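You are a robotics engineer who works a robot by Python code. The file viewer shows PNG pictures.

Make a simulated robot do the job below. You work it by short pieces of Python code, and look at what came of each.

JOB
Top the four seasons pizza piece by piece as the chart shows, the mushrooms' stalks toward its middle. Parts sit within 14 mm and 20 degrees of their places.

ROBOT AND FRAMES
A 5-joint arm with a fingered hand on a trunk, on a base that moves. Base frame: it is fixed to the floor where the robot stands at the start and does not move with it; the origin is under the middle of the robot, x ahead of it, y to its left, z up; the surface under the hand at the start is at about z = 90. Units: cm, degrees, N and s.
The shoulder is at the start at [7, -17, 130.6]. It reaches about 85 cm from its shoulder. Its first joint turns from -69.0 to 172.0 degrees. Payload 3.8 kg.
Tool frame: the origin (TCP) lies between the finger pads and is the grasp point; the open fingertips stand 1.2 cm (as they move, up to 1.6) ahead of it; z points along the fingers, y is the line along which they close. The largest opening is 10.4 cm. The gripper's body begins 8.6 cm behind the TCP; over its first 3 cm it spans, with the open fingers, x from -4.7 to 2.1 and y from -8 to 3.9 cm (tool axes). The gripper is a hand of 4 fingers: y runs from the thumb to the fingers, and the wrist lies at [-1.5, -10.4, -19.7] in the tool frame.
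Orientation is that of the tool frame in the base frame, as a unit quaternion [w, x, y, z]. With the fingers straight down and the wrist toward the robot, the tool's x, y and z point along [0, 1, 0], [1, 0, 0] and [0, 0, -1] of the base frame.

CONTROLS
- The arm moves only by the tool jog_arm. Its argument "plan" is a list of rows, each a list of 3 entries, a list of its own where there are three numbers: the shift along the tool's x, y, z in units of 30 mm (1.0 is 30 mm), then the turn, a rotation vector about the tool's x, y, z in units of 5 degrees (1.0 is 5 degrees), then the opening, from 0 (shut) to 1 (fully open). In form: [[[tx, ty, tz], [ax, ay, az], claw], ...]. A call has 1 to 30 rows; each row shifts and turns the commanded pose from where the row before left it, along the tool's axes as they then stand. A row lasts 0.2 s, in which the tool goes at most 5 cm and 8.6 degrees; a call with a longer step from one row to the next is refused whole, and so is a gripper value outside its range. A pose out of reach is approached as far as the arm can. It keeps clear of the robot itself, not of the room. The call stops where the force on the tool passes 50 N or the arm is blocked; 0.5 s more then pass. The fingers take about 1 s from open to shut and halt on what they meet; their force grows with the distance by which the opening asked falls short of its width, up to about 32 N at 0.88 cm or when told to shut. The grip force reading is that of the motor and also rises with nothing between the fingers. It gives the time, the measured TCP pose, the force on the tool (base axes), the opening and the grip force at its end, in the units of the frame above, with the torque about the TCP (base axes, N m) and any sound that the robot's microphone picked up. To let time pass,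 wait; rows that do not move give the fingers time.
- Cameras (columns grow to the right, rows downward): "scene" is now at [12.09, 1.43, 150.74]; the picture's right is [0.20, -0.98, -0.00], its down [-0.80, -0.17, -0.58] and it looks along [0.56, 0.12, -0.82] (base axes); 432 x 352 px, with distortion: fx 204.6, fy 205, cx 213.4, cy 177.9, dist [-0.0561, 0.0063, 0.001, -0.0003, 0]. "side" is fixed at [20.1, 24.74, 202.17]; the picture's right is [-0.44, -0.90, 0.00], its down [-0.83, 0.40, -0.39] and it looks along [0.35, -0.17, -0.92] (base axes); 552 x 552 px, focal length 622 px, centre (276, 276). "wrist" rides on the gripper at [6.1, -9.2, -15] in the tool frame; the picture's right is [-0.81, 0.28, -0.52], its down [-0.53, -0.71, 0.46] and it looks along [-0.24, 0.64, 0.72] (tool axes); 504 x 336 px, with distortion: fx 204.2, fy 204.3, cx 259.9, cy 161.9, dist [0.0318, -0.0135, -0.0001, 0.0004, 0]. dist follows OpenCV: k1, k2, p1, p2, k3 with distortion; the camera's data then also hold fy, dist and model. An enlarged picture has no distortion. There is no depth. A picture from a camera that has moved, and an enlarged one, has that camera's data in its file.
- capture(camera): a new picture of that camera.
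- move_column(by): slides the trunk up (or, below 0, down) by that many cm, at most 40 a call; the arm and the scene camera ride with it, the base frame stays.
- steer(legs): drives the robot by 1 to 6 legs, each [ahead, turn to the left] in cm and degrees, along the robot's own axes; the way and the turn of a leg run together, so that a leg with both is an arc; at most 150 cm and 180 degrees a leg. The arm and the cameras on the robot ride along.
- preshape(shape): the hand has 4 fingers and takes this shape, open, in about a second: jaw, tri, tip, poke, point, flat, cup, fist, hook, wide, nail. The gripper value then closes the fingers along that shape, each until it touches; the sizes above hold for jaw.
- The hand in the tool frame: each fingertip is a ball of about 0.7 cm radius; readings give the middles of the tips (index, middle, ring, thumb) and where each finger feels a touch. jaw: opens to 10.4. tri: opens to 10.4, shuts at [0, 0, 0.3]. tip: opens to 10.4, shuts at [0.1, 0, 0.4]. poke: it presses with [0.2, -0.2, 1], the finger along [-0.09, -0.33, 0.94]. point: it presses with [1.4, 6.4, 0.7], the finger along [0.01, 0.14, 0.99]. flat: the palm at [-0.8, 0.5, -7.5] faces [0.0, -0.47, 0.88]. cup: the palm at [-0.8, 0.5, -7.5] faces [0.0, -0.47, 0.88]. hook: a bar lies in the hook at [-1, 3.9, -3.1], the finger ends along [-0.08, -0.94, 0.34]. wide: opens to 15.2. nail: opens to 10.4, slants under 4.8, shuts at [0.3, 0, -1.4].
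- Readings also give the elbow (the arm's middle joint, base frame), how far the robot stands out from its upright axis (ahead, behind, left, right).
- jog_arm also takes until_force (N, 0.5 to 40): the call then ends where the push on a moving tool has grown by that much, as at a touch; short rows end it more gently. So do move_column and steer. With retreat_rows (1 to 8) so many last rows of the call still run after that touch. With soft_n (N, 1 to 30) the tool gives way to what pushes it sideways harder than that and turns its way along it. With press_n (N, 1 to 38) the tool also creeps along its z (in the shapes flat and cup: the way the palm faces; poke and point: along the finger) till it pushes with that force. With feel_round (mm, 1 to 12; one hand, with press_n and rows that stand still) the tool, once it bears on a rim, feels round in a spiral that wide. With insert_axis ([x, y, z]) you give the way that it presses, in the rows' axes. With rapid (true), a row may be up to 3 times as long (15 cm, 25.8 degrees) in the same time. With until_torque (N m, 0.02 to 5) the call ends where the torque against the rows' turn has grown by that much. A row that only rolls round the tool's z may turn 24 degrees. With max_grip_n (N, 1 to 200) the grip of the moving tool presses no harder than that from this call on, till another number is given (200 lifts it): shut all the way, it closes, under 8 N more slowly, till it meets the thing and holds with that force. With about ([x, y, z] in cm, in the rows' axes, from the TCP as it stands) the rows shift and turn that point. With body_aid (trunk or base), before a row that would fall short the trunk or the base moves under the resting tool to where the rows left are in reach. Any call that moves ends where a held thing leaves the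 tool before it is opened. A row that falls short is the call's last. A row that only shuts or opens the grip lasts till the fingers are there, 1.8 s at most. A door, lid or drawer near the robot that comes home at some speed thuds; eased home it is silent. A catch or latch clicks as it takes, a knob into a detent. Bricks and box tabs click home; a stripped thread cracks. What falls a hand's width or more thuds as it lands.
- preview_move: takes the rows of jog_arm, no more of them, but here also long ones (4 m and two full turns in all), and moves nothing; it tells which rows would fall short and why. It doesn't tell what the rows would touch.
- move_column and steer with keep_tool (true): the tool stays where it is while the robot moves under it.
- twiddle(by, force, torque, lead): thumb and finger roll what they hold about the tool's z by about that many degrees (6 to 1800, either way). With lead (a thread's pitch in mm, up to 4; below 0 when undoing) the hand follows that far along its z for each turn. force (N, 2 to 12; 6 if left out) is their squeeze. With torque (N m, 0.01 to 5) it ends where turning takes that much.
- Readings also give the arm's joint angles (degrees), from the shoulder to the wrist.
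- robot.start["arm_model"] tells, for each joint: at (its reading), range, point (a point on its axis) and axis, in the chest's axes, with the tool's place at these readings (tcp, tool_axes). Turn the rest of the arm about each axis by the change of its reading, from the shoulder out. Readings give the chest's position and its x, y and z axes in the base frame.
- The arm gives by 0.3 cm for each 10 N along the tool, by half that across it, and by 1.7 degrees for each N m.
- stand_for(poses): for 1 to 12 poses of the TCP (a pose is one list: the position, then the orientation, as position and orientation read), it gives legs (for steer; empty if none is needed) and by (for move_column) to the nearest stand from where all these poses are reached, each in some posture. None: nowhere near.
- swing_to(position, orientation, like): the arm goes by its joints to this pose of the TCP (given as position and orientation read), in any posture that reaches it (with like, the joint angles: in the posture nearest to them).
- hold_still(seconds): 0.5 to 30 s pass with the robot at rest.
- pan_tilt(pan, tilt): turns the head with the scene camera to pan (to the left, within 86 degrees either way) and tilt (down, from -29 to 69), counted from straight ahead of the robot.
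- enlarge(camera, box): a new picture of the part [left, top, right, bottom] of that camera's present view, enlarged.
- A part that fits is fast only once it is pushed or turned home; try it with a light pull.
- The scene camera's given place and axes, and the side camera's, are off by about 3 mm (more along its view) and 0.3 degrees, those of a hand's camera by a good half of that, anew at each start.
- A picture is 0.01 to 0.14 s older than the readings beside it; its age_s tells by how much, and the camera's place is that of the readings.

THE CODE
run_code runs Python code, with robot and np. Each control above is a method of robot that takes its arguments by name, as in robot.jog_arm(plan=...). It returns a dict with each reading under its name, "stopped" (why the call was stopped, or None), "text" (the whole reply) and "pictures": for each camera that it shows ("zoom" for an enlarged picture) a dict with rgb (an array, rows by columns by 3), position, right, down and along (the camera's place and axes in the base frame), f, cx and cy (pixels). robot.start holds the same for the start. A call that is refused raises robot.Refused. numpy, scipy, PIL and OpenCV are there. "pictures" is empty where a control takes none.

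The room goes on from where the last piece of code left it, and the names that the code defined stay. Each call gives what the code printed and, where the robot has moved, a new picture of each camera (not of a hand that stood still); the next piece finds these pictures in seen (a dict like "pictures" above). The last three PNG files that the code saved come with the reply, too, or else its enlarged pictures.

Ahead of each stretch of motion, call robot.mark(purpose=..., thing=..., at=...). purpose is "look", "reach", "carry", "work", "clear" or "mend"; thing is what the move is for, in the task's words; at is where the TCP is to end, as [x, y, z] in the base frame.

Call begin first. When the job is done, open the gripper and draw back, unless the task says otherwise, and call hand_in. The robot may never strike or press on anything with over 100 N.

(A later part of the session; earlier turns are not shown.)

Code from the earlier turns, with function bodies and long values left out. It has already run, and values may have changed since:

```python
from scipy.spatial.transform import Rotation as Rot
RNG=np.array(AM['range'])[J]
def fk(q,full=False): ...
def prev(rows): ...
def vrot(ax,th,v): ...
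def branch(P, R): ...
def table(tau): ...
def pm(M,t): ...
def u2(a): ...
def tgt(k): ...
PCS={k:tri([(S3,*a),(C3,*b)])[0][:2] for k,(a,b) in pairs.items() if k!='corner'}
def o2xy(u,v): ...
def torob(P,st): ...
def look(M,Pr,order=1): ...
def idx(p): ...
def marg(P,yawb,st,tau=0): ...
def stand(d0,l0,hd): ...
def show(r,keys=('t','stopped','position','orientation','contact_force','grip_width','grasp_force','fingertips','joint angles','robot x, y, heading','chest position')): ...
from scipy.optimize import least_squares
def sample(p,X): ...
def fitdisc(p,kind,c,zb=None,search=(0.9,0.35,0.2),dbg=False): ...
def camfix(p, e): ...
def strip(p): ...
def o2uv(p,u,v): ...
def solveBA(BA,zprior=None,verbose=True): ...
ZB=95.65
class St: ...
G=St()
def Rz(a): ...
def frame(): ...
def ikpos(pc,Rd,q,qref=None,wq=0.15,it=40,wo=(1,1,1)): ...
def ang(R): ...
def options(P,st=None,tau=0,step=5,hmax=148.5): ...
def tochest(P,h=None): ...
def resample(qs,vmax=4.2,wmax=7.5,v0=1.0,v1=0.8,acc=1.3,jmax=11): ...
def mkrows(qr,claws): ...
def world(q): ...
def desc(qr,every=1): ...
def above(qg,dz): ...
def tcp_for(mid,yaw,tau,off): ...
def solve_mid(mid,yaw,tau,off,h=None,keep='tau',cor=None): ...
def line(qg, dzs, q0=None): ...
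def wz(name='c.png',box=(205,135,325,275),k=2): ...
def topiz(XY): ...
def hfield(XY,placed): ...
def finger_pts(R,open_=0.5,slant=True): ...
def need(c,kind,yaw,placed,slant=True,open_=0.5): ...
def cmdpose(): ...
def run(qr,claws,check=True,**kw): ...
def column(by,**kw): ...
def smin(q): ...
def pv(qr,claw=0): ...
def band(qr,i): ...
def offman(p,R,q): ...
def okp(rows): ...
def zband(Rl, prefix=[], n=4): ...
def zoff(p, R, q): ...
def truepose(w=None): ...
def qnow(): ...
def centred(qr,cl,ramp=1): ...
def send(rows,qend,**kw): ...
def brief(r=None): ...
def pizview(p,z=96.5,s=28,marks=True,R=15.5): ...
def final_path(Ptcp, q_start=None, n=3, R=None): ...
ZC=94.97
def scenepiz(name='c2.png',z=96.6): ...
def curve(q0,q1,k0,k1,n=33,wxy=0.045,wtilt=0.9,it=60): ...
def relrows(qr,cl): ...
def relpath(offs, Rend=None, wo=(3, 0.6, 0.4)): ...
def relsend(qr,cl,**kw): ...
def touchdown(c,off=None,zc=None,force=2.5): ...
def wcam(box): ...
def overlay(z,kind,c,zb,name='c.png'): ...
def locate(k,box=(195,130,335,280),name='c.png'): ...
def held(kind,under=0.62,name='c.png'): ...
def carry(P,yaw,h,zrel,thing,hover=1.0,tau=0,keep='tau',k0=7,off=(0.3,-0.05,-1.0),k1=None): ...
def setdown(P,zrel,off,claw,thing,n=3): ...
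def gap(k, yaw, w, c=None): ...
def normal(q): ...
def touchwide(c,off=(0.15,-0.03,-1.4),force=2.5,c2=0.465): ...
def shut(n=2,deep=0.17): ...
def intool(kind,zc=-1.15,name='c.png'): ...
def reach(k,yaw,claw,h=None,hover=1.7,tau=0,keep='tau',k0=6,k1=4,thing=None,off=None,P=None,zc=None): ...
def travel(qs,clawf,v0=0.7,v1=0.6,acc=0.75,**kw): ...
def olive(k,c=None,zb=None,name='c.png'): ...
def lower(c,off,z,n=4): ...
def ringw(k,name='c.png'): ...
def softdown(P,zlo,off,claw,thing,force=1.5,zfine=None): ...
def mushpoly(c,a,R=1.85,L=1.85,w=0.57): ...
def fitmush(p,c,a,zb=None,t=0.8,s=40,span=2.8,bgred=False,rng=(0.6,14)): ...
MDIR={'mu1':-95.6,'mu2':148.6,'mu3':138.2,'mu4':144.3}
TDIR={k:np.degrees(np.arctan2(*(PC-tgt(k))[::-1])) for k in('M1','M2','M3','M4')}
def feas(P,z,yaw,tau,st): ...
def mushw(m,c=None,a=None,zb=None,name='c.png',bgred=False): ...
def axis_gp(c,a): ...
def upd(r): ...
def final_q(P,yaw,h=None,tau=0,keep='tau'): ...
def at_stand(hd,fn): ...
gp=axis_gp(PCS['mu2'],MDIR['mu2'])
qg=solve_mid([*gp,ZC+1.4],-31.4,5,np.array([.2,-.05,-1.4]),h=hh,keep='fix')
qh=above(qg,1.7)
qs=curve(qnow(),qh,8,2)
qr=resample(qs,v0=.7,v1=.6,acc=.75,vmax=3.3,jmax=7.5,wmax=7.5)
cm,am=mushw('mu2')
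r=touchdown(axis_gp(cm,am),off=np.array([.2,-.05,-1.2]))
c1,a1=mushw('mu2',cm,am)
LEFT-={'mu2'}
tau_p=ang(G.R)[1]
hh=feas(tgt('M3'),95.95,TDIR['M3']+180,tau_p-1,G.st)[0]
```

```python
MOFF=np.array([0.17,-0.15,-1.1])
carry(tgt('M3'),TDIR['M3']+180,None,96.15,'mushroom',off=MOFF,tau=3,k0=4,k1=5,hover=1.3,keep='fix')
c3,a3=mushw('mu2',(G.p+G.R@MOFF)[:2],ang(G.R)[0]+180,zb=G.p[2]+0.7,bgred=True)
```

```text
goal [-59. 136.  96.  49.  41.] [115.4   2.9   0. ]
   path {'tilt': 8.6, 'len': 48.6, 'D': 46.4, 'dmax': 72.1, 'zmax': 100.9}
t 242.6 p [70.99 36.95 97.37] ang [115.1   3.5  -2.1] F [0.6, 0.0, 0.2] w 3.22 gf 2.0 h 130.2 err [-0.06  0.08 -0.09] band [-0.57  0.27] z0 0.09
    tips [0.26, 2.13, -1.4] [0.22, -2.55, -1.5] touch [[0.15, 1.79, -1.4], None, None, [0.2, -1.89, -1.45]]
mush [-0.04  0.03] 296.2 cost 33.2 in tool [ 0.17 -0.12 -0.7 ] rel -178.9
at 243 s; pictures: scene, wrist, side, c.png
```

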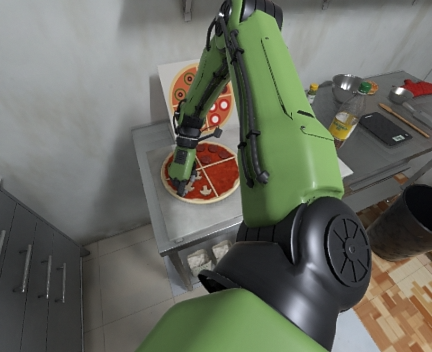

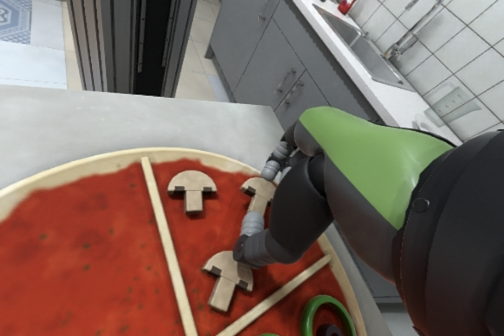

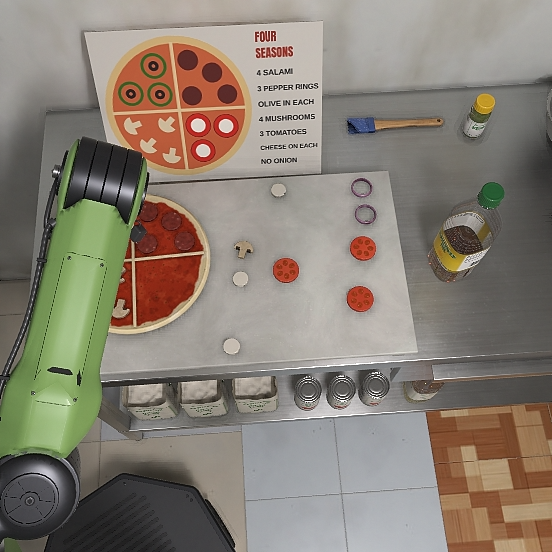

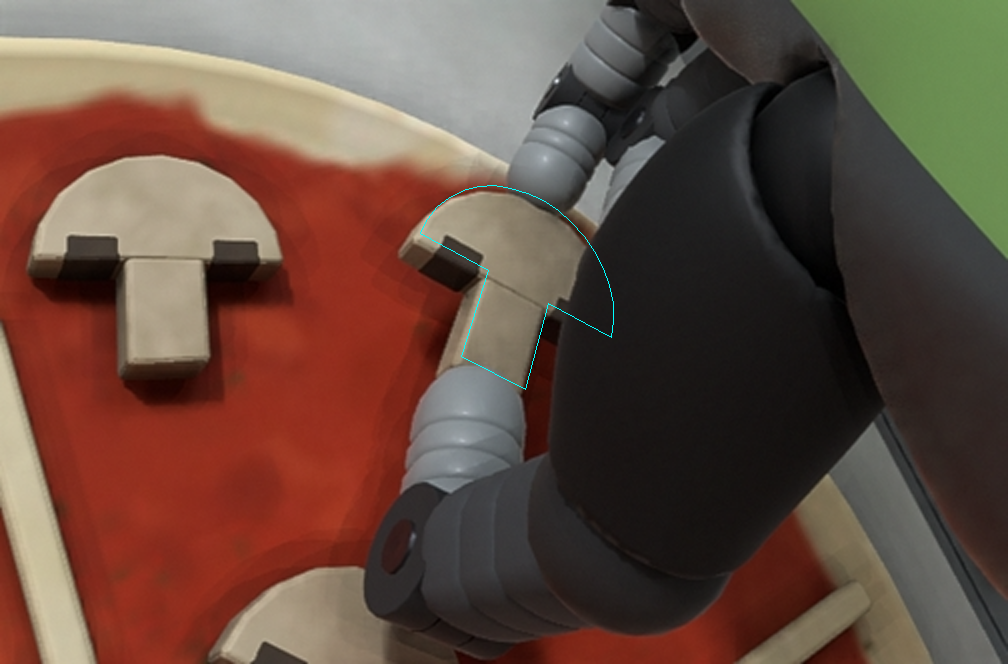

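```python
setdown(tgt('M3'),96.2,[0.17,-0.1,-1.1],0.40,'mushroom'); z=wz('c3.png',k=1.5)
gp=axis_gp(PCS['mu3'],MDIR['mu3']); ff=feas(gp,ZC,-41.8,7,G.st); print(ff,gap('mu3',-41.8,4.2),[feas(tgt('M1'),96.15,TDIR['M1']+180,t_,G.st) for t_ in (3,7)])
reach('mu3',-41.8,0.40,h=ff[0],tau=7,thing='mushroom',off=[.18,-.05,-1.4],P=gp,keep='fix',k0=8,k1=4)
cm,am=mushw('mu3'); sp=scenepiz(z=97.0)
```

```text
down [71.25 36.75 96.25] [115.1   3.5   0. ] [-0.9, 0.1, 0.4] 3.22 []
t 245.1 p [71.24 36.75 96.24] ang [115.1   3.6   0. ] F [-0.7, -0.1, -1.0] w 4.23 gf 0.2 h 130.2 err [ 0.17 -0.08 -0.05] band [-0.57  0.27] z0 0.16
    tips [0.1, 2.72, -1.33] [0.11, -2.97, -1.44] touch None
(np.float64(141.73829171123992), array([-59.38077512,  88.72726061,  90.56487455, -24.24443709,
       134.88756877]), np.float64(6.619224878648225)) (0.25, 'ch2') [(np.float64(123.18857829744474), array([-45.09587871, 130.08582355,  98.62914609,  42.70649999,
        68.50185463]), np.float64(16.914176451417717)), (np.float64(121.11321219747566), array([-44.09583911, 131.97716252,  95.94479164,  49.06035911,
        72.6478751 ]), np.float64(15.02283748172158))]
goal mu3 [-58.  88.  90. -23. 134.] [-41.8   7.8  -0. ]
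   path {'tilt': 14.8, 'len': 34.4, 'D': 28.0, 'dmax': 61.4, 'zmax': 107.8}
t 252.7 p [68.47  8.76 96.16] ang [-46.1   2.7  -7.4] F [0.5, -0.6, 0.5] w 4.23 gf 0.1 h 141.8 err [-0.01  0.01 -0.1 ] band [-0.42  0.  ] z0 0.16
    tips [0.1, 2.72, -1.33] [0.11, -2.97, -1.44] touch None
mush [0.09 0.08] 137.1 cost 35.44 in tool [-0.39  0.13  0.51] rel -176.8
at 253 s; pictures: scene, wrist, side, c3.png, c.png, c2.png
```

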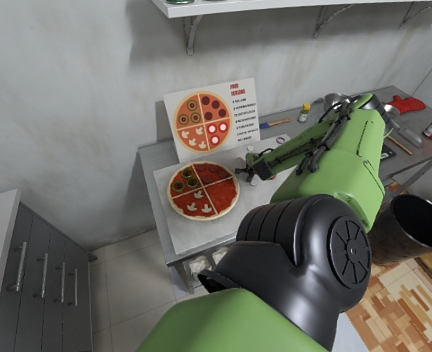

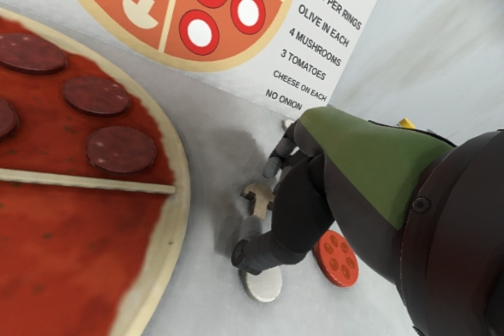

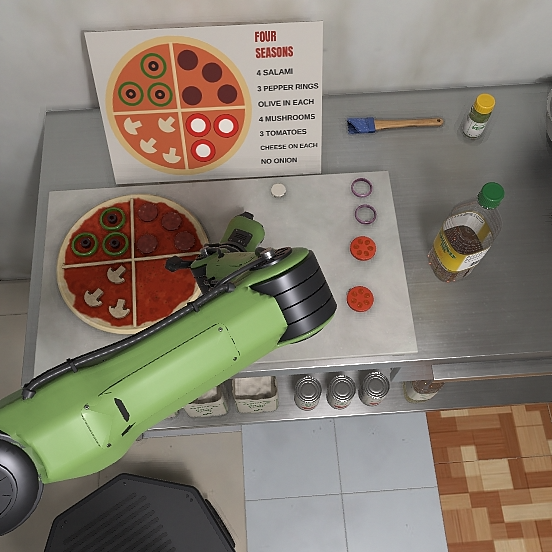

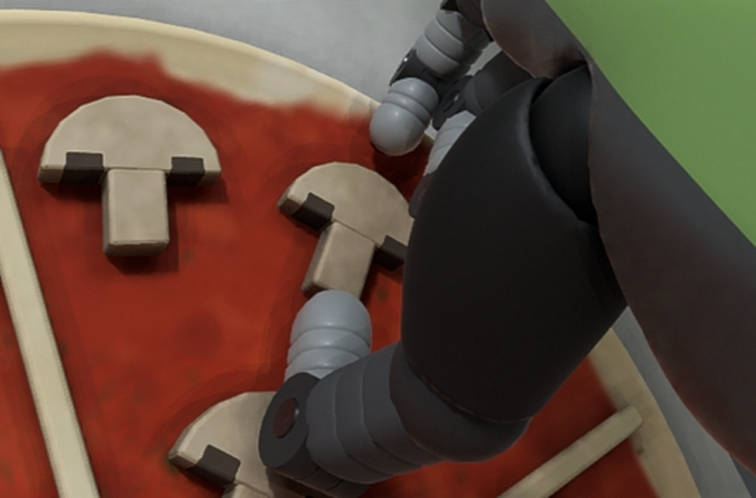

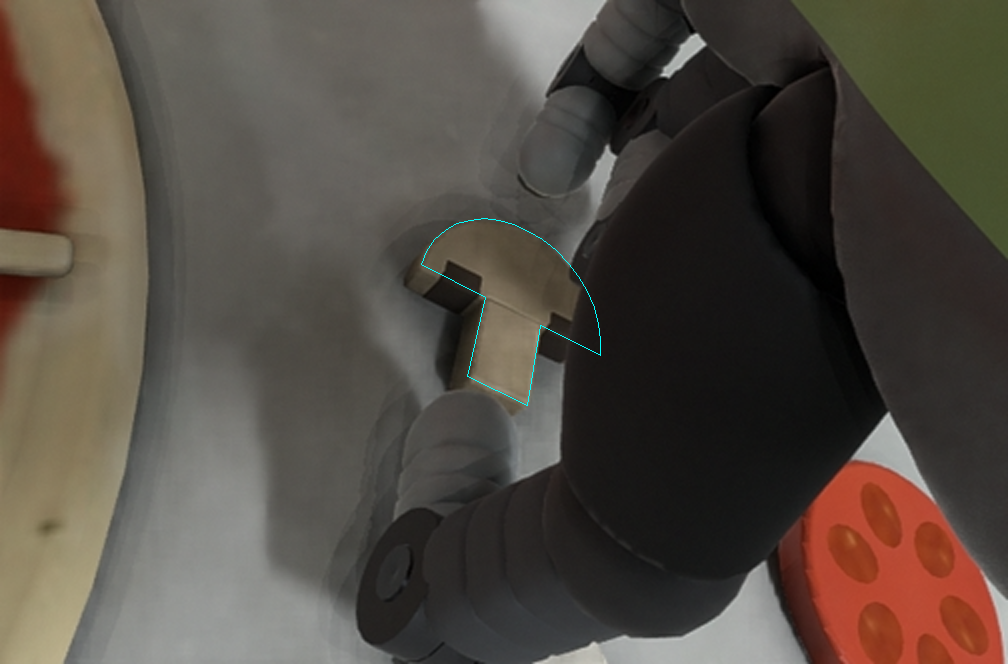

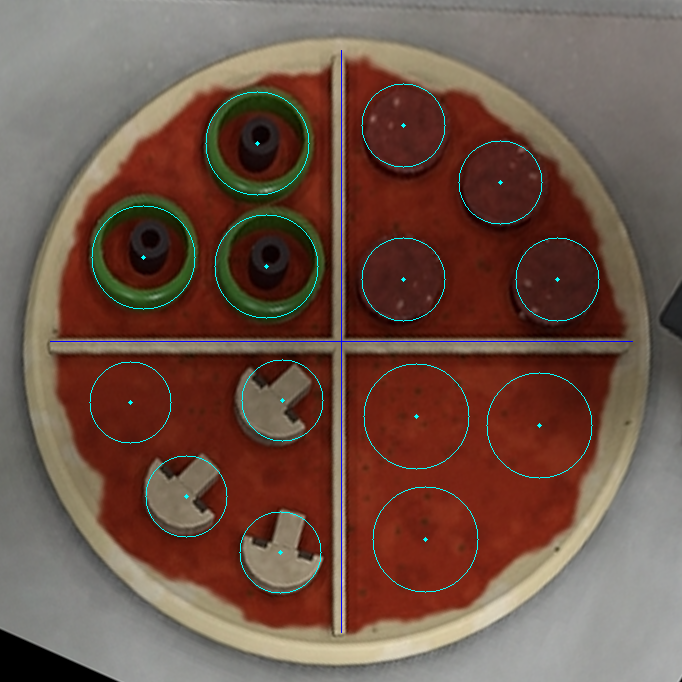

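```python
gp=axis_gp(cm,am); G.cor=G.p-world(qnow())[0]
qg=solve_mid([*gp,ZC+1.4],am-180+1,8,np.array([.2,-.1,-1.4]),keep='fix'); G.qg=qg; print(qnow().round(1),qg.round(1),ang(world(qg)[1]),G.cor.round(2))
pg_,Rg_=fk(qg); q0=qnow(); p0,R0_=fk(q0); qr=[]
tipsT=np.array([[.15,2.75,-1.35],[.13,-2.95,-1.45]]); mid=tipsT.mean(0)
m0=p0+R0_@mid; mg=pg_+Rg_@mid; Ht=m0[2]-mg[2]
for k,dz in enumerate([Ht*.85,Ht*.6,Ht*.4,.3,.18,.06,-.06,-.18,-.3,-.42]):
    s=np.clip(dz/Ht,-1,1); ql=qg+(q0-qg)*s; sx=max(0,1-(k+1)/2); target=mg+np.r_[(m0-mg)[:2]*sx,dz]
    f_=least_squares(lambda q:np.r_[10*(fk(q)[0]+fk(q)[1]@mid-target),20*Rot.from_matrix(fk(q)[1]@fk(ql)[1].T).as_rotvec(),.02*(q-ql)],ql,bounds=(RNG[:,0]+1.5,RNG[:,1]-1.5)); qr.append(f_.x)
for q in [q0]+qr:
    p,R=world(q); T=p+G.cor+tipsT@R.T; D=T[:,:2]-cm
    print(q.round(1),ang(R),'along',(D@u2(am+180)).round(2),'side',(D@u2(am+270)).round(2),'bottom',(T[:,2]-.72-ZB).round(2),'cheese',round(np.linalg.norm(T[1,:2]-PCS['ch2'])-1.42,2))
print(okp(relrows(qr,G.claw)))
```

```text
[-55.8  85.8  98.6 -42.  130.7] [-60.   89.6  90.7 -24.5 135.8] [-41.9   6.8  -0. ] [-0.   -0.   -0.16]
[-55.8  85.8  98.6 -42.  130.7] [-46.1   2.7  -7.4] along [ 2.37 -3.28] side [0.32 0.61] bottom [1.48 0.85] cheese 1.71
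[-57.2  87.2  97.2 -39.3 132.6] [-45.6   3.1  -6.4] along [ 2.67 -3.  ] side [0.08 0.33] bottom [1.26 0.72] cheese 1.77
[-58.4  88.4  95.1 -35.4 134.1] [-44.8   3.8  -4.8] along [ 2.96 -2.72] side [-0.14  0.03] bottom [0.88 0.5 ] cheese 1.87
[-59.1  88.9  93.9 -32.4 134.8] [-44.    4.5  -3.4] along [ 2.97 -2.73] side [-0.09 -0.01] bottom [0.58 0.33] cheese 1.85
[-59.4  89.2  92.9 -29.9 135.3] [-43.3   5.2  -2.3] along [ 2.97 -2.73] side [-0.06 -0.05] bottom [0.35 0.22] cheese 1.84
[-59.7  89.4  92.1 -28.  135.5] [-42.8   5.7  -1.5] along [ 2.97 -2.73] side [-0.04 -0.07] bottom [0.19 0.14] cheese 1.82
[-59.9  89.6  91.2 -25.8 135.8] [-42.2   6.4  -0.5] along [ 2.97 -2.73] side [-0.01 -0.1 ] bottom [0.03 0.07] cheese 1.81
[-59.9  89.6  90.1 -23.2 135.8] [-41.5   7.2   0.5] along [ 2.96 -2.73] side [ 0.02 -0.14] bottom [-0.14  0.01] cheese 1.79
[-58.9  88.3  89.1 -20.8 134.4] [-40.7   8.3   1.1] along [ 2.95 -2.74] side [ 0.06 -0.19] bottom [-0.27 -0.07] cheese 1.77
[-57.2  86.3  88.4 -19.2 131.9] [-40.    9.4   0.9] along [ 2.95 -2.74] side [ 0.09 -0.23] bottom [-0.38 -0.19] cheese 1.75
[-64.5  94.5  87.2 -16.6 142. ] [-40.6   7.8   4.9] along [ 2.9  -2.76] side [ 0.05 -0.22] bottom [-0.61 -0.03] cheese 1.74
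True
at 253 s; pictures: scene, wrist, side
```

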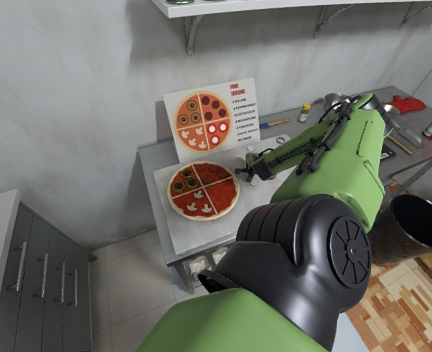

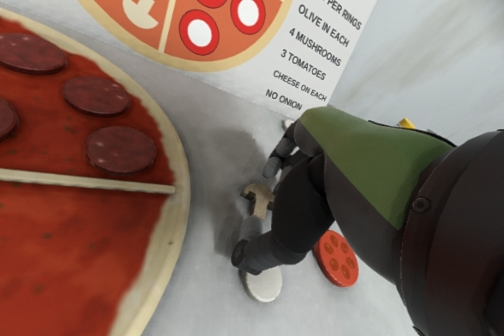

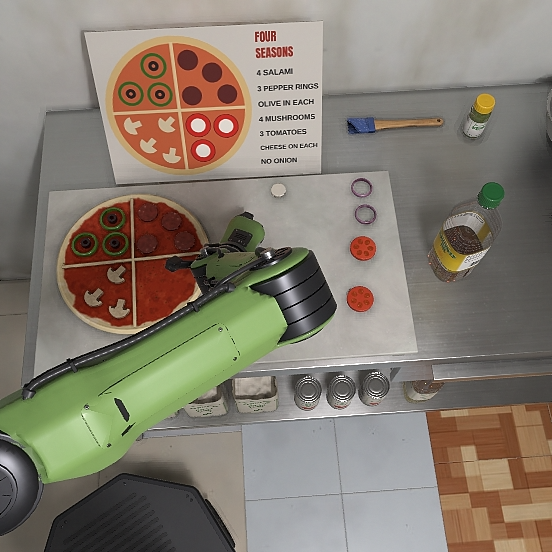

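```python
G.cor=np.zeros(3)
r=relsend(qr[:8],G.claw,until_force=2.5); brief(); c1,a1=mushw('mu3',cm,am)
if r['stopped'] or r['contact_force'][2]>1.5:
    shut(2,deep=0.08); c1,a1=mushw('mu3',cm,am,name='c2.png')
```

```text
t 254.4 p [68.48  8.22 95.22] ang [-42.9   5.3  -1.6] F [-0.2, 0.0, 2.1] w 4.2 gf 0.1 h 141.8 err [ 0.   -0.02  0.28] band [-0.42  0.  ] z0 0.1
    tips [0.1, 2.72, -1.33] [0.25, -2.93, -1.52] touch [None, None, None, [-0.21, -5.0, -1.31]]
    !! stopped in row 6 the force on the tool changed by as much as was asked; the commanded pose now lies on the row's line, as far along as the tool got
mush [ 0.   -0.01] 136.9 cost 28.6 in tool [ 0.05 -0.17 -0.43] rel 179.8
t 256.5 p [68.45  8.2  95.  ] ang [-41.9   6.2  -1.2] F [-0.4, 0.4, 0.2] w 3.08 gf 1.7 h 141.8 err [ 0.   -0.02  0.28] band [-0.42  0.  ] z0 0.16
    tips [0.24, 2.08, -1.44] [0.19, -2.48, -1.47] touch [[0.07, 1.6, -1.12], None, None, [0.07, -1.84, -1.15]]
mush [-0.27  0.1 ] 137.2 cost 26.82 in tool [ 0.02 -0.43 -0.66] rel 179.1
at 257 s; pictures: scene, wrist, side, c.png, c2.png
```

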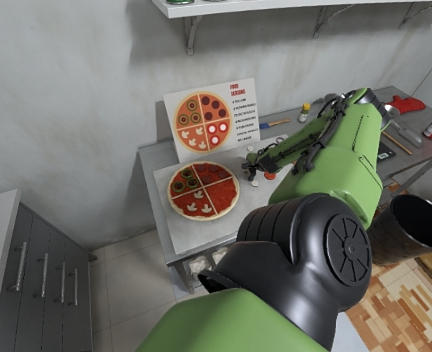

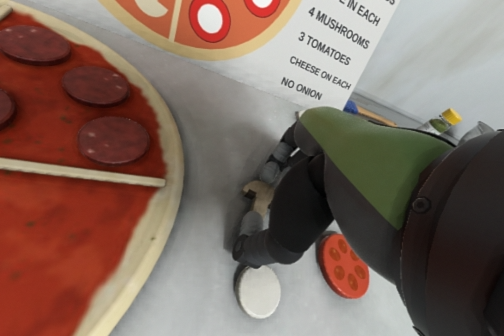

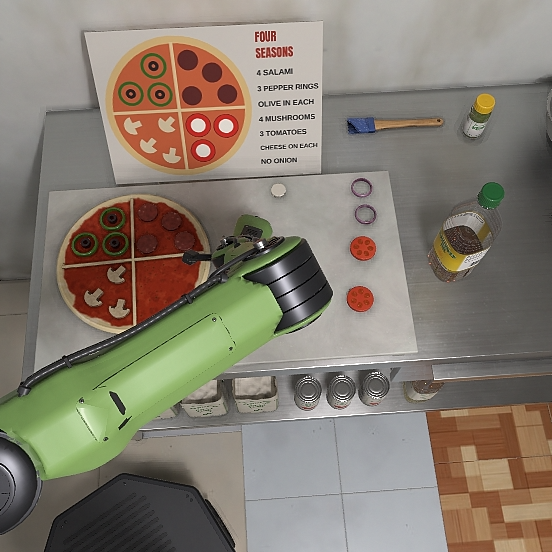

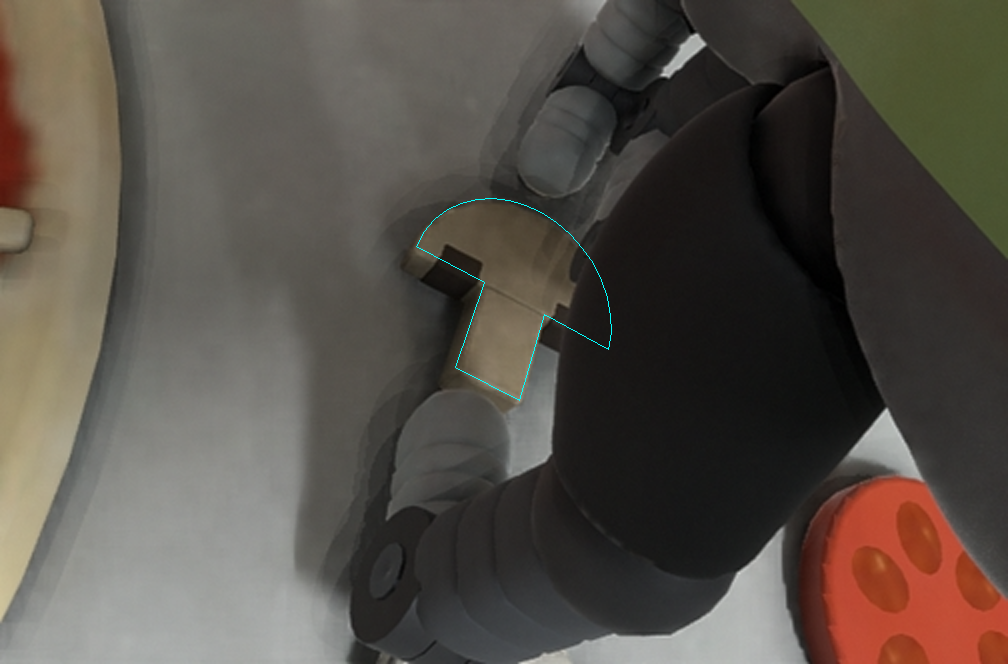

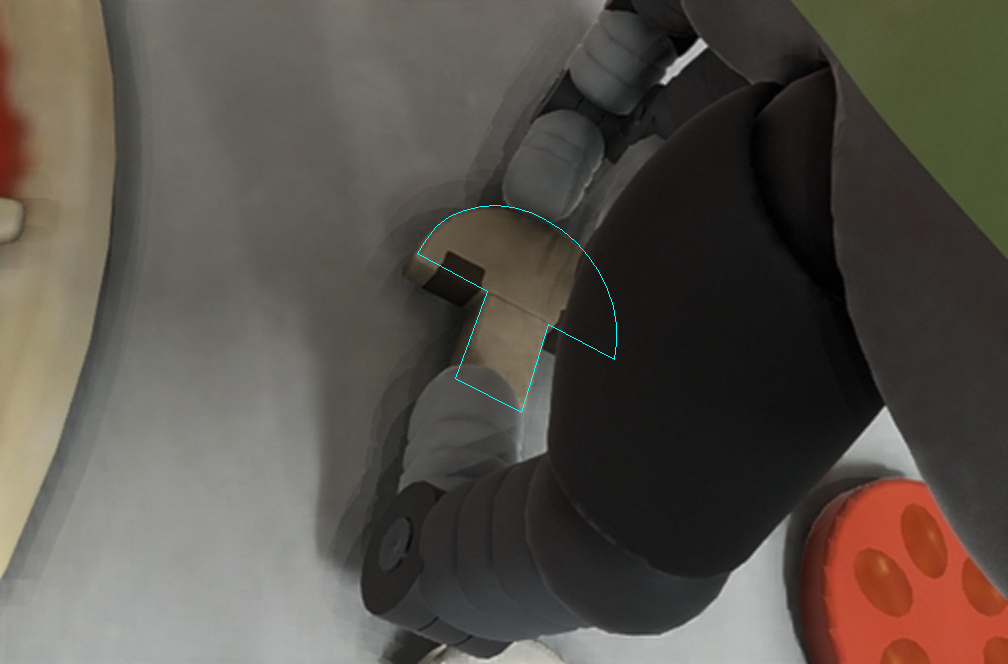

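```python
import inspect
z=wz()
```

```text
at 257 s; pictures: c.png
```

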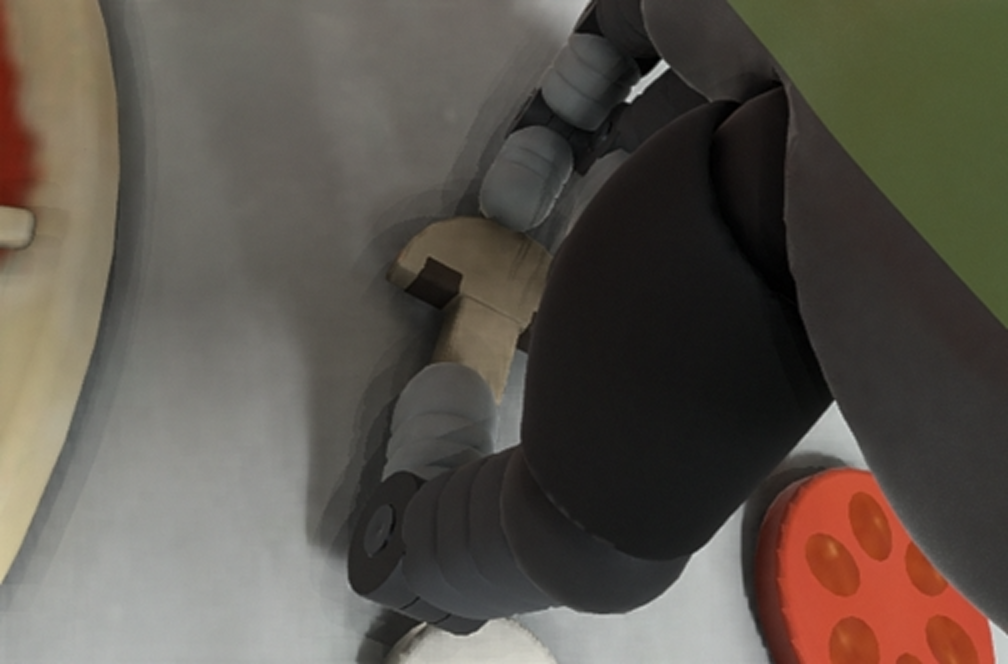

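```python
print(G.r.get('touch'), G.r['fingertips'], G.r['contact_force'])
robot.mark(purpose='reach',thing='mushroom',at=[68.45,8.2,94.8])
r=column(-0.25,until_force=3.0); brief(); print(r['stopped'])
z=wz()
```

```text
[[0.07, 1.6, -1.12], None, None, [0.07, -1.84, -1.15]] [[0.24, 2.08, -1.44], [-0.85, -0.4, -5.03], [-2.5, -0.7, -5.83], [0.19, -2.48, -1.47]] [-0.4, 0.4, 0.2]
t 257.4 p [68.5   8.12 95.12] ang [-42.    6.1  -1.4] F [-0.4, 0.1, 2.2] w 2.98 gf 1.9 h 141.7 err [ 0.   -0.02  0.28] band [-0.42  0.  ] z0 0.06
    tips [0.21, 2.05, -1.29] [0.19, -2.48, -1.47] touch [[0.08, 1.57, -1.22], None, None, [0.17, -1.93, -1.19]]
the force on the tool changed by as much as was asked; the commanded pose is now the measured one
at 257 s; pictures: scene, wrist, side, c.png
```

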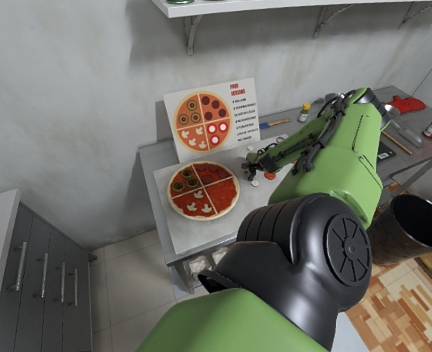

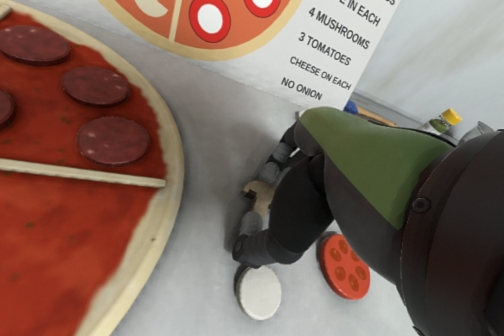

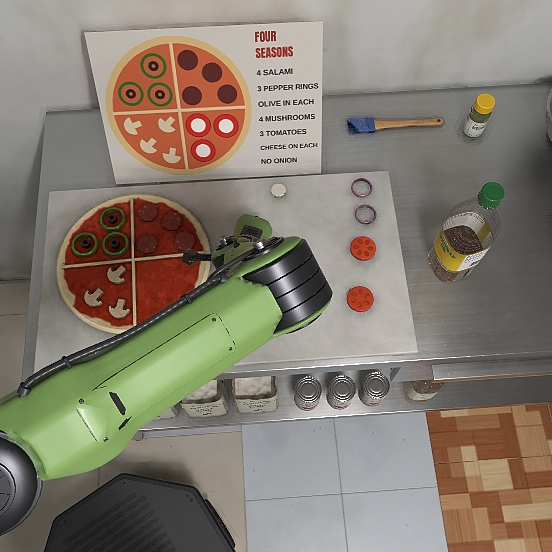

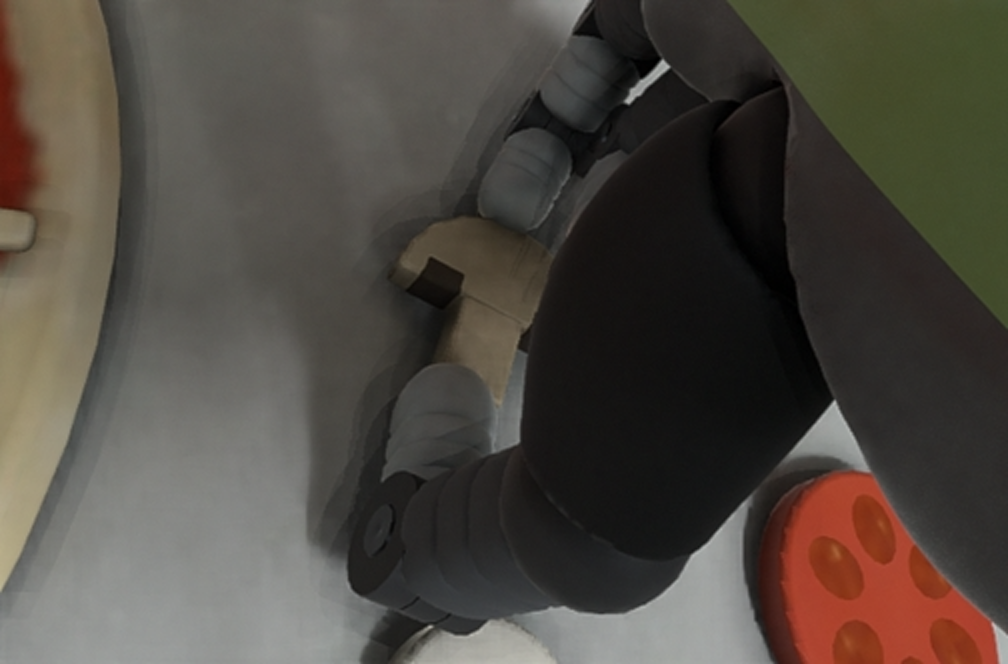

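```python
for L in G.log[-45:]:
    if L.get('touch') and L['touch'][0] and L['touch'][3]:
        t=np.array(L['fingertips']); print(L['t'],np.round(L['true'][0],2),L['contact_force'],L['grip_width'],L['grasp_force'],'idx',(np.array(L['touch'][0])-t[0]).round(2),t[0,2],'th',(np.array(L['touch'][3])-t[3]).round(2),t[3,2])
print(tgt('M1'),TDIR['M1'])
for tau in (0,3,5,7,10):
    print(tau,feas(tgt('M1'),96.2,TDIR['M1']+180,tau,G.st))
```

```text
163.9 [57.26 -3.49 95.06] [-0.1, 0.5, 0.9] 1.44 1.4 idx [-0.2  -0.61  0.14] -1.32 th [-0.04  0.56  0.02] -1.49
166.1 [62.96  1.52 99.61] [0.7, -0.7, -0.1] 1.53 1.9 idx [-0.21 -0.66  0.2 ] -1.49 th [-0.06  0.67 -0.01] -1.45
170.0 [80.18 29.17 97.61] [0.6, 0.7, 0.0] 1.41 2.2 idx [ 0.07 -0.68 -0.09] -1.37 th [ 0.02  0.68 -0.02] -1.45
171.0 [80.04 29.37 96.62] [0.0, 0.2, 0.7] 1.41 2.1 idx [ 0.02 -0.62 -0.04] -1.37 th [ 0.03  0.72 -0.08] -1.45
181.4 [ 41.9  -10.88  95.06] [-0.4, 1.1, -0.3] 1.31 2.1 idx [-0.05 -0.48  0.03] -1.34 th [-0.15  0.67  0.21] -1.58
187.1 [85.18 27.88 97.5 ] [0.4, -0.6, -0.3] 1.35 2.7 idx [-0.07 -0.5   0.05] -1.43 th [ 0.01  0.61 -0.01] -1.48
187.9 [85.1  28.09 96.79] [-0.9, -0.1, 0.1] 1.35 1.2 idx [-0.03 -0.53  0.  ] -1.43 th [ 0.08  0.61 -0.04] -1.48
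194.9 [77.17  4.59 94.91] [-0.7, 0.9, 1.6] 4.38 0.0 idx [ 0.43 -0.53  0.81] -1.47 th [-0.34  0.5   0.76] -1.46
195.8 [77.47  4.69 94.94] [1.1, -0.2, 3.6] 3.45 1.8 idx [ 0.2  -0.37  0.52] -1.39 th [-0.01  0.59  0.03] -1.46
196.9 [77.33  4.82 98.29] [0.2, -1.0, -0.4] 3.29 1.5 idx [-0.26 -0.48  0.06] -1.39 th [-0.11  0.58  0.29] -1.46
200.5 [67.1  33.76 97.02] [0.8, 0.5, -0.1] 3.29 2.6 idx [-0.1  -0.47  0.06] -1.39 th [-0.23  0.58  0.25] -1.46
201.6 [66.84 33.59 96.28] [0.1, -0.2, 0.5] 3.29 1.7 idx [-0.09 -0.54  0.16] -1.39 th [-0.15  0.63  0.25] -1.46
212.4 [48.91  9.12 94.85] [0.6, -1.7, 6.7] 3.45 0.9 idx [ 0.41 -0.55  0.66] -1.42 th [-0.14  0.51  0.27] -1.48
213.9 [48.87  9.24 95.91] [0.2, 0.4, -0.2] 3.04 2.0 idx [-0.08 -0.68 -0.09] -1.33 th [-0.11  0.56  0.02] -1.49
215.6 [ 52.89  11.37 101.  ] [-0.4, -0.2, 0.5] 3.04 2.1 idx [-0.12 -0.69 -0.13] -1.33 th [-0.05  0.57  0.11] -1.49
220.1 [ 60.58  17.65 110.24] [-0.1, -0.1, -0.2] 3.04 2.4 idx [-0.05 -0.67 -0.11] -1.33 th [-0.01  0.57  0.06] -1.49
222.0 [ 73.91  31.88 110.26] [-0.1, 0.3, -0.7] 3.04 1.9 idx [-0.07 -0.7  -0.14] -1.33 th [-0.01  0.6   0.03] -1.49
223.9 [74.01 31.75 98.48] [0.0, -0.1, -0.1] 3.04 1.7 idx [-0.06 -0.69 -0.05] -1.33 th [-0.07  0.54  0.01] -1.49
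225.2 [73.55 31.41 96.08] [-0.3, -0.2, -0.3] 3.04 2.4 idx [-0.07 -0.7  -0.1 ] -1.33 th [0.01 0.6  0.05] -1.49
236.2 [74.13 -9.35 94.92] [1.3, -1.4, 4.9] 3.26 2.1 idx [ 0.3  -0.41  0.42] -1.3 th [0.   0.58 0.19] -1.5
237.3 [74.13 -9.47 97.22] [0.4, 0.1, -0.8] 3.22 2.0 idx [-0.19 -0.46 -0.02] -1.4 th [-0.01  0.64  0.03] -1.5
242.6 [70.99 36.96 97.34] [0.6, 0.0, 0.2] 3.22 2.0 idx [-0.11 -0.34  0.  ] -1.4 th [-0.02  0.66  0.05] -1.5
244.1 [71.17 36.68 96.28] [-0.9, 0.1, 0.4] 3.22 1.9 idx [-0.18 -0.47  0.01] -1.4 th [-0.02  0.78  0.05] -1.5
256.5 [68.47  8.21 94.92] [-0.4, 0.4, 0.2] 3.08 1.7 idx [-0.17 -0.48  0.32] -1.44 th [-0.12  0.64  0.32] -1.47
257.4 [68.48  8.09 95.01] [-0.4, 0.1, 2.2] 2.98 1.9 idx [-0.13 -0.48  0.07] -1.29 th [-0.02  0.55  0.28] -1.47
[75.90049621 37.64081516] -93.49256074675137
0 (np.float64(124.44543890568538), array([-45.4982472 , 128.60603931, 100.60631507,  38.26776712,
        65.50926339]), np.float64(18.393960694718174))
3 (np.float64(123.20508200493886), array([-45.05082163, 130.11288184,  98.64817781,  42.71573394,
        68.54679998]), np.float64(16.887118161998615))
5 (np.float64(122.23509417790434), array([-44.61626394, 131.07291757,  97.3175819 ,  45.82596284,
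        70.59917756]), np.float64(15.927082430911781))
7 (np.float64(121.12291909914198), array([-44.04248272, 132.00437934,  95.96192461,  49.07817625,
        72.6970937 ]), np.float64(14.995620659937913))
10 (np.float64(119.09562916407585), array([-42.81982544, 133.37013615,  93.85905724,  54.31734537,
        76.00511801]), np.float64(13.629863849338989))
at 257 s; pictures: none, as the robot has not moved
```

```python
LEFT-={'mu3'}
c,a=mushw('mu3',c=(G.p+G.R@[.05,-.35,-1])[:2],a=ang(G.R)[0]+179)
offm=np.array([0.08,-0.35,-1.0])
P=tgt('M1'); yaw=TDIR['M1']+180+1
qg=solve_mid([*P,96.2+1.0],yaw,6,offm,h=121.7,keep='tau'); print(qg.round(1),ang(world(qg)[1]))
qh=above(qg,1.0); qs=curve(qnow(),qh,4,0)
for q in qs[:60:4]:
    p,R=world(q); print(p.round(1),ang(R),'knuckle',(p+R@[-.2,-5,-1.3]).round(2),'piece',(p+R@[0,0,-.65]).round(2))
```

```text
mush [-0.01 -0.06] 138.2 cost 26.42 in tool [-0.05 -0.33 -0.55] rel -179.8
[-43.7 131.1  97.9  45.4  73.5] [84.3  6.   0. ]
   path {'tilt': 14.1, 'len': 42.9, 'D': 30.8, 'dmax': 64.3, 'zmax': 117.2}
[68.5  8.1 95.2] [-42.    6.1  -1.4] knuckle [64.54 11.23 96.32] piece [68.44  8.08 95.82]
[68.6  8.2 95.5] [-41.7   4.2  -3. ] knuckle [64.67 11.31 96.51] piece [68.58  8.15 96.13]
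[68.8  8.3 95.9] [-41.4   2.   -4.6] knuckle [64.79 11.47 96.77] piece [68.72  8.3  96.53]
[68.9  8.5 96.4] [-40.9  -0.2  -6.3] knuckle [64.89 11.72 97.11] piece [68.83  8.57 97.01]
[69.   8.9 96.9] [-40.2  -2.4  -7.8] knuckle [64.96 12.1  97.51] piece [68.93  8.97 97.54]
[69.1  9.4 97.4] [-39.2  -4.4  -9.1] knuckle [65.02 12.62 97.94] piece [69.02  9.54 98.08]
[69.2 10.2 98. ] [-38.   -6.1  -9.9] knuckle [65.12 13.3  98.42] piece [69.18 10.31 98.63]
[69.5 11.1 98.6] [-36.3  -7.4 -10.5] knuckle [65.36 14.14 98.94] piece [69.49 11.26 99.2 ]
[70.  12.2 99.2] [-34.2  -8.3 -10.8] knuckle [65.75 15.1  99.52] piece [69.98 12.35 99.79]
[70.7 13.4 99.8] [-31.8  -8.8 -10.9] knuckle [ 66.32  16.12 100.13] piece [ 70.65  13.55 100.41]
[ 71.6  14.7 100.4] [-28.9  -9.1 -10.8] knuckle [ 67.05  17.17 100.78] piece [ 71.5   14.82 101.06]
[ 72.6  16.  101.1] [-25.7  -9.2 -10.6] knuckle [ 67.91  18.21 101.46] piece [ 72.49  16.11 101.72]
[ 73.7  17.3 101.8] [-22.   -9.1 -10.4] knuckle [ 68.89  19.23 102.17] piece [ 73.59  17.42 102.41]
[ 74.8  18.6 102.5] [-18.   -8.8 -10.1] knuckle [ 69.94  20.21 102.9 ] piece [ 74.76  18.75 103.11]
[ 76.   20.  103.2] [-13.7  -8.5  -9.7] knuckle [ 71.02  21.18 103.64] piece [ 75.95  20.08 103.83]
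at 257 s; pictures: c.png
```

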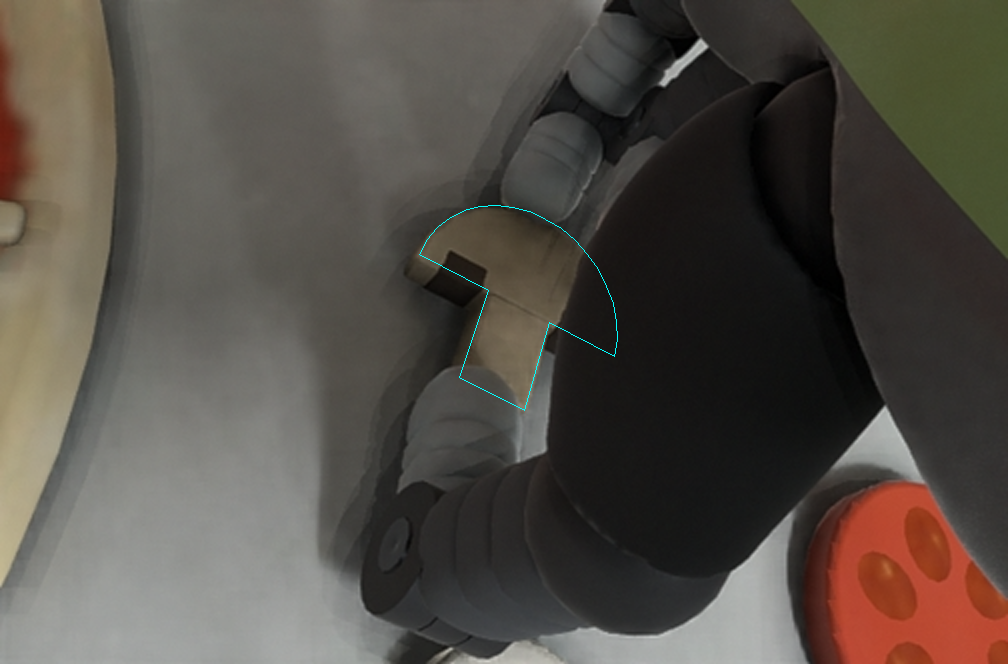

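```python
robot.mark(purpose='carry',thing='mushroom',at=[float(P[0]),float(P[1]),96.2])
column(1.2); brief()
t=np.array(G.r['fingertips']); tc=G.r['touch']
assert tc[0] and tc[3] and G.r['grip_width']>2.7, 'lost'
dth=tc[3][2]-t[3,2]; di=tc[0][2]-t[0,2]; print(di,dth)
assert dth<0.38 and di<0.38
carry(P,yaw,121.7,96.2,'mushroom',hover=1.2,tau=6,keep='tau',k0=2,off=offm)
c,a=mushw('mu3',c=(G.p+G.R@[0,-.33,-1])[:2],a=ang(G.R)[0]+180,zb=G.p[2]+.65,bgred=True)
```

```text
t 258.1 p [68.38  8.13 96.36] ang [-42.1   6.1  -1.4] F [-0.8, 0.3, 0.1] w 2.94 gf 1.8 h 142.8 err [ 0.   -0.02  0.28] band [-0.42  0.  ] z0 -0.18
    tips [0.24, 1.98, -1.31] [0.19, -2.48, -1.47] touch [[0.09, 1.61, -1.13], None, None, [0.09, -1.92, -1.12]]
0.18000000000000016 0.34999999999999987
goal [-44. 131.  98.  45.  73.] [84.3  6.   0. ]
   path {'tilt': 10.6, 'len': 42.4, 'D': 30.8, 'dmax': 64.5, 'zmax': 118.5}
   fell short: row 9 (row 9: the arm can't take that pose from this posture; short by 1.8 cm and 5.0 degrees)
t 267.3 p [76.13 38.02 97.43] ang [84.7  6.9 -0.8] F [0.5, 0.2, 0.0] w 2.92 gf 1.8 h 121.6 err [ 0.1  -0.07  0.19] band [-0.33  0.15] z0 0.28
    tips [0.24, 1.98, -1.31] [0.19, -2.48, -1.47] touch [[0.13, 1.67, -1.15], None, None, [0.15, -1.84, -1.1]]
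mush [-0.11  0.6 ] 277.2 cost 32.62 in tool [ 0.13  0.25 -0.64] rel -167.5
at 267 s; pictures: scene, wrist, side, c.png
```

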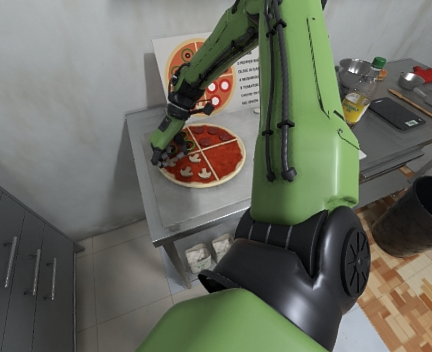

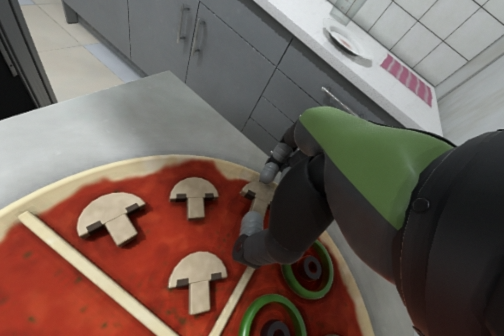

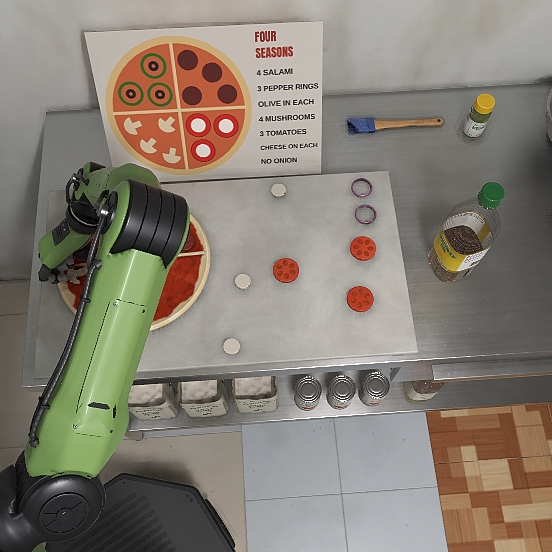

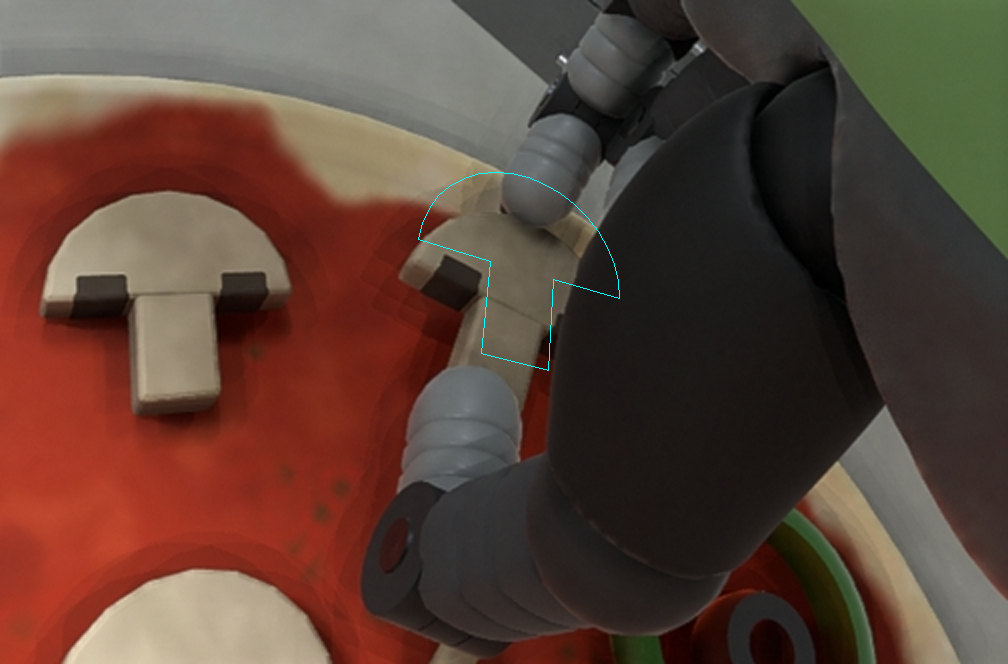

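```python
setdown(P,96.17,np.array([0.0,-0.3,-1.0]),0.40,'mushroom')
z=wz(box=(150,130,330,300),k=1.5)
```

```text
down [75.8  37.97 96.19] [85.   6.7  0.1] [0.3, -0.4, -0.9] 2.92 []
t 269.6 p [75.8  37.99 96.21] ang [85.   6.7  0.1] F [0.8, -0.8, 0.1] w 4.2 gf 0.0 h 121.6 err [-0.03  0.02 -0.31] band [-0.33  0.15] z0 0.17
    tips [0.09, 2.82, -1.42] [0.1, -2.88, -1.53] touch None
at 270 s; pictures: scene, wrist, side, c.png
```

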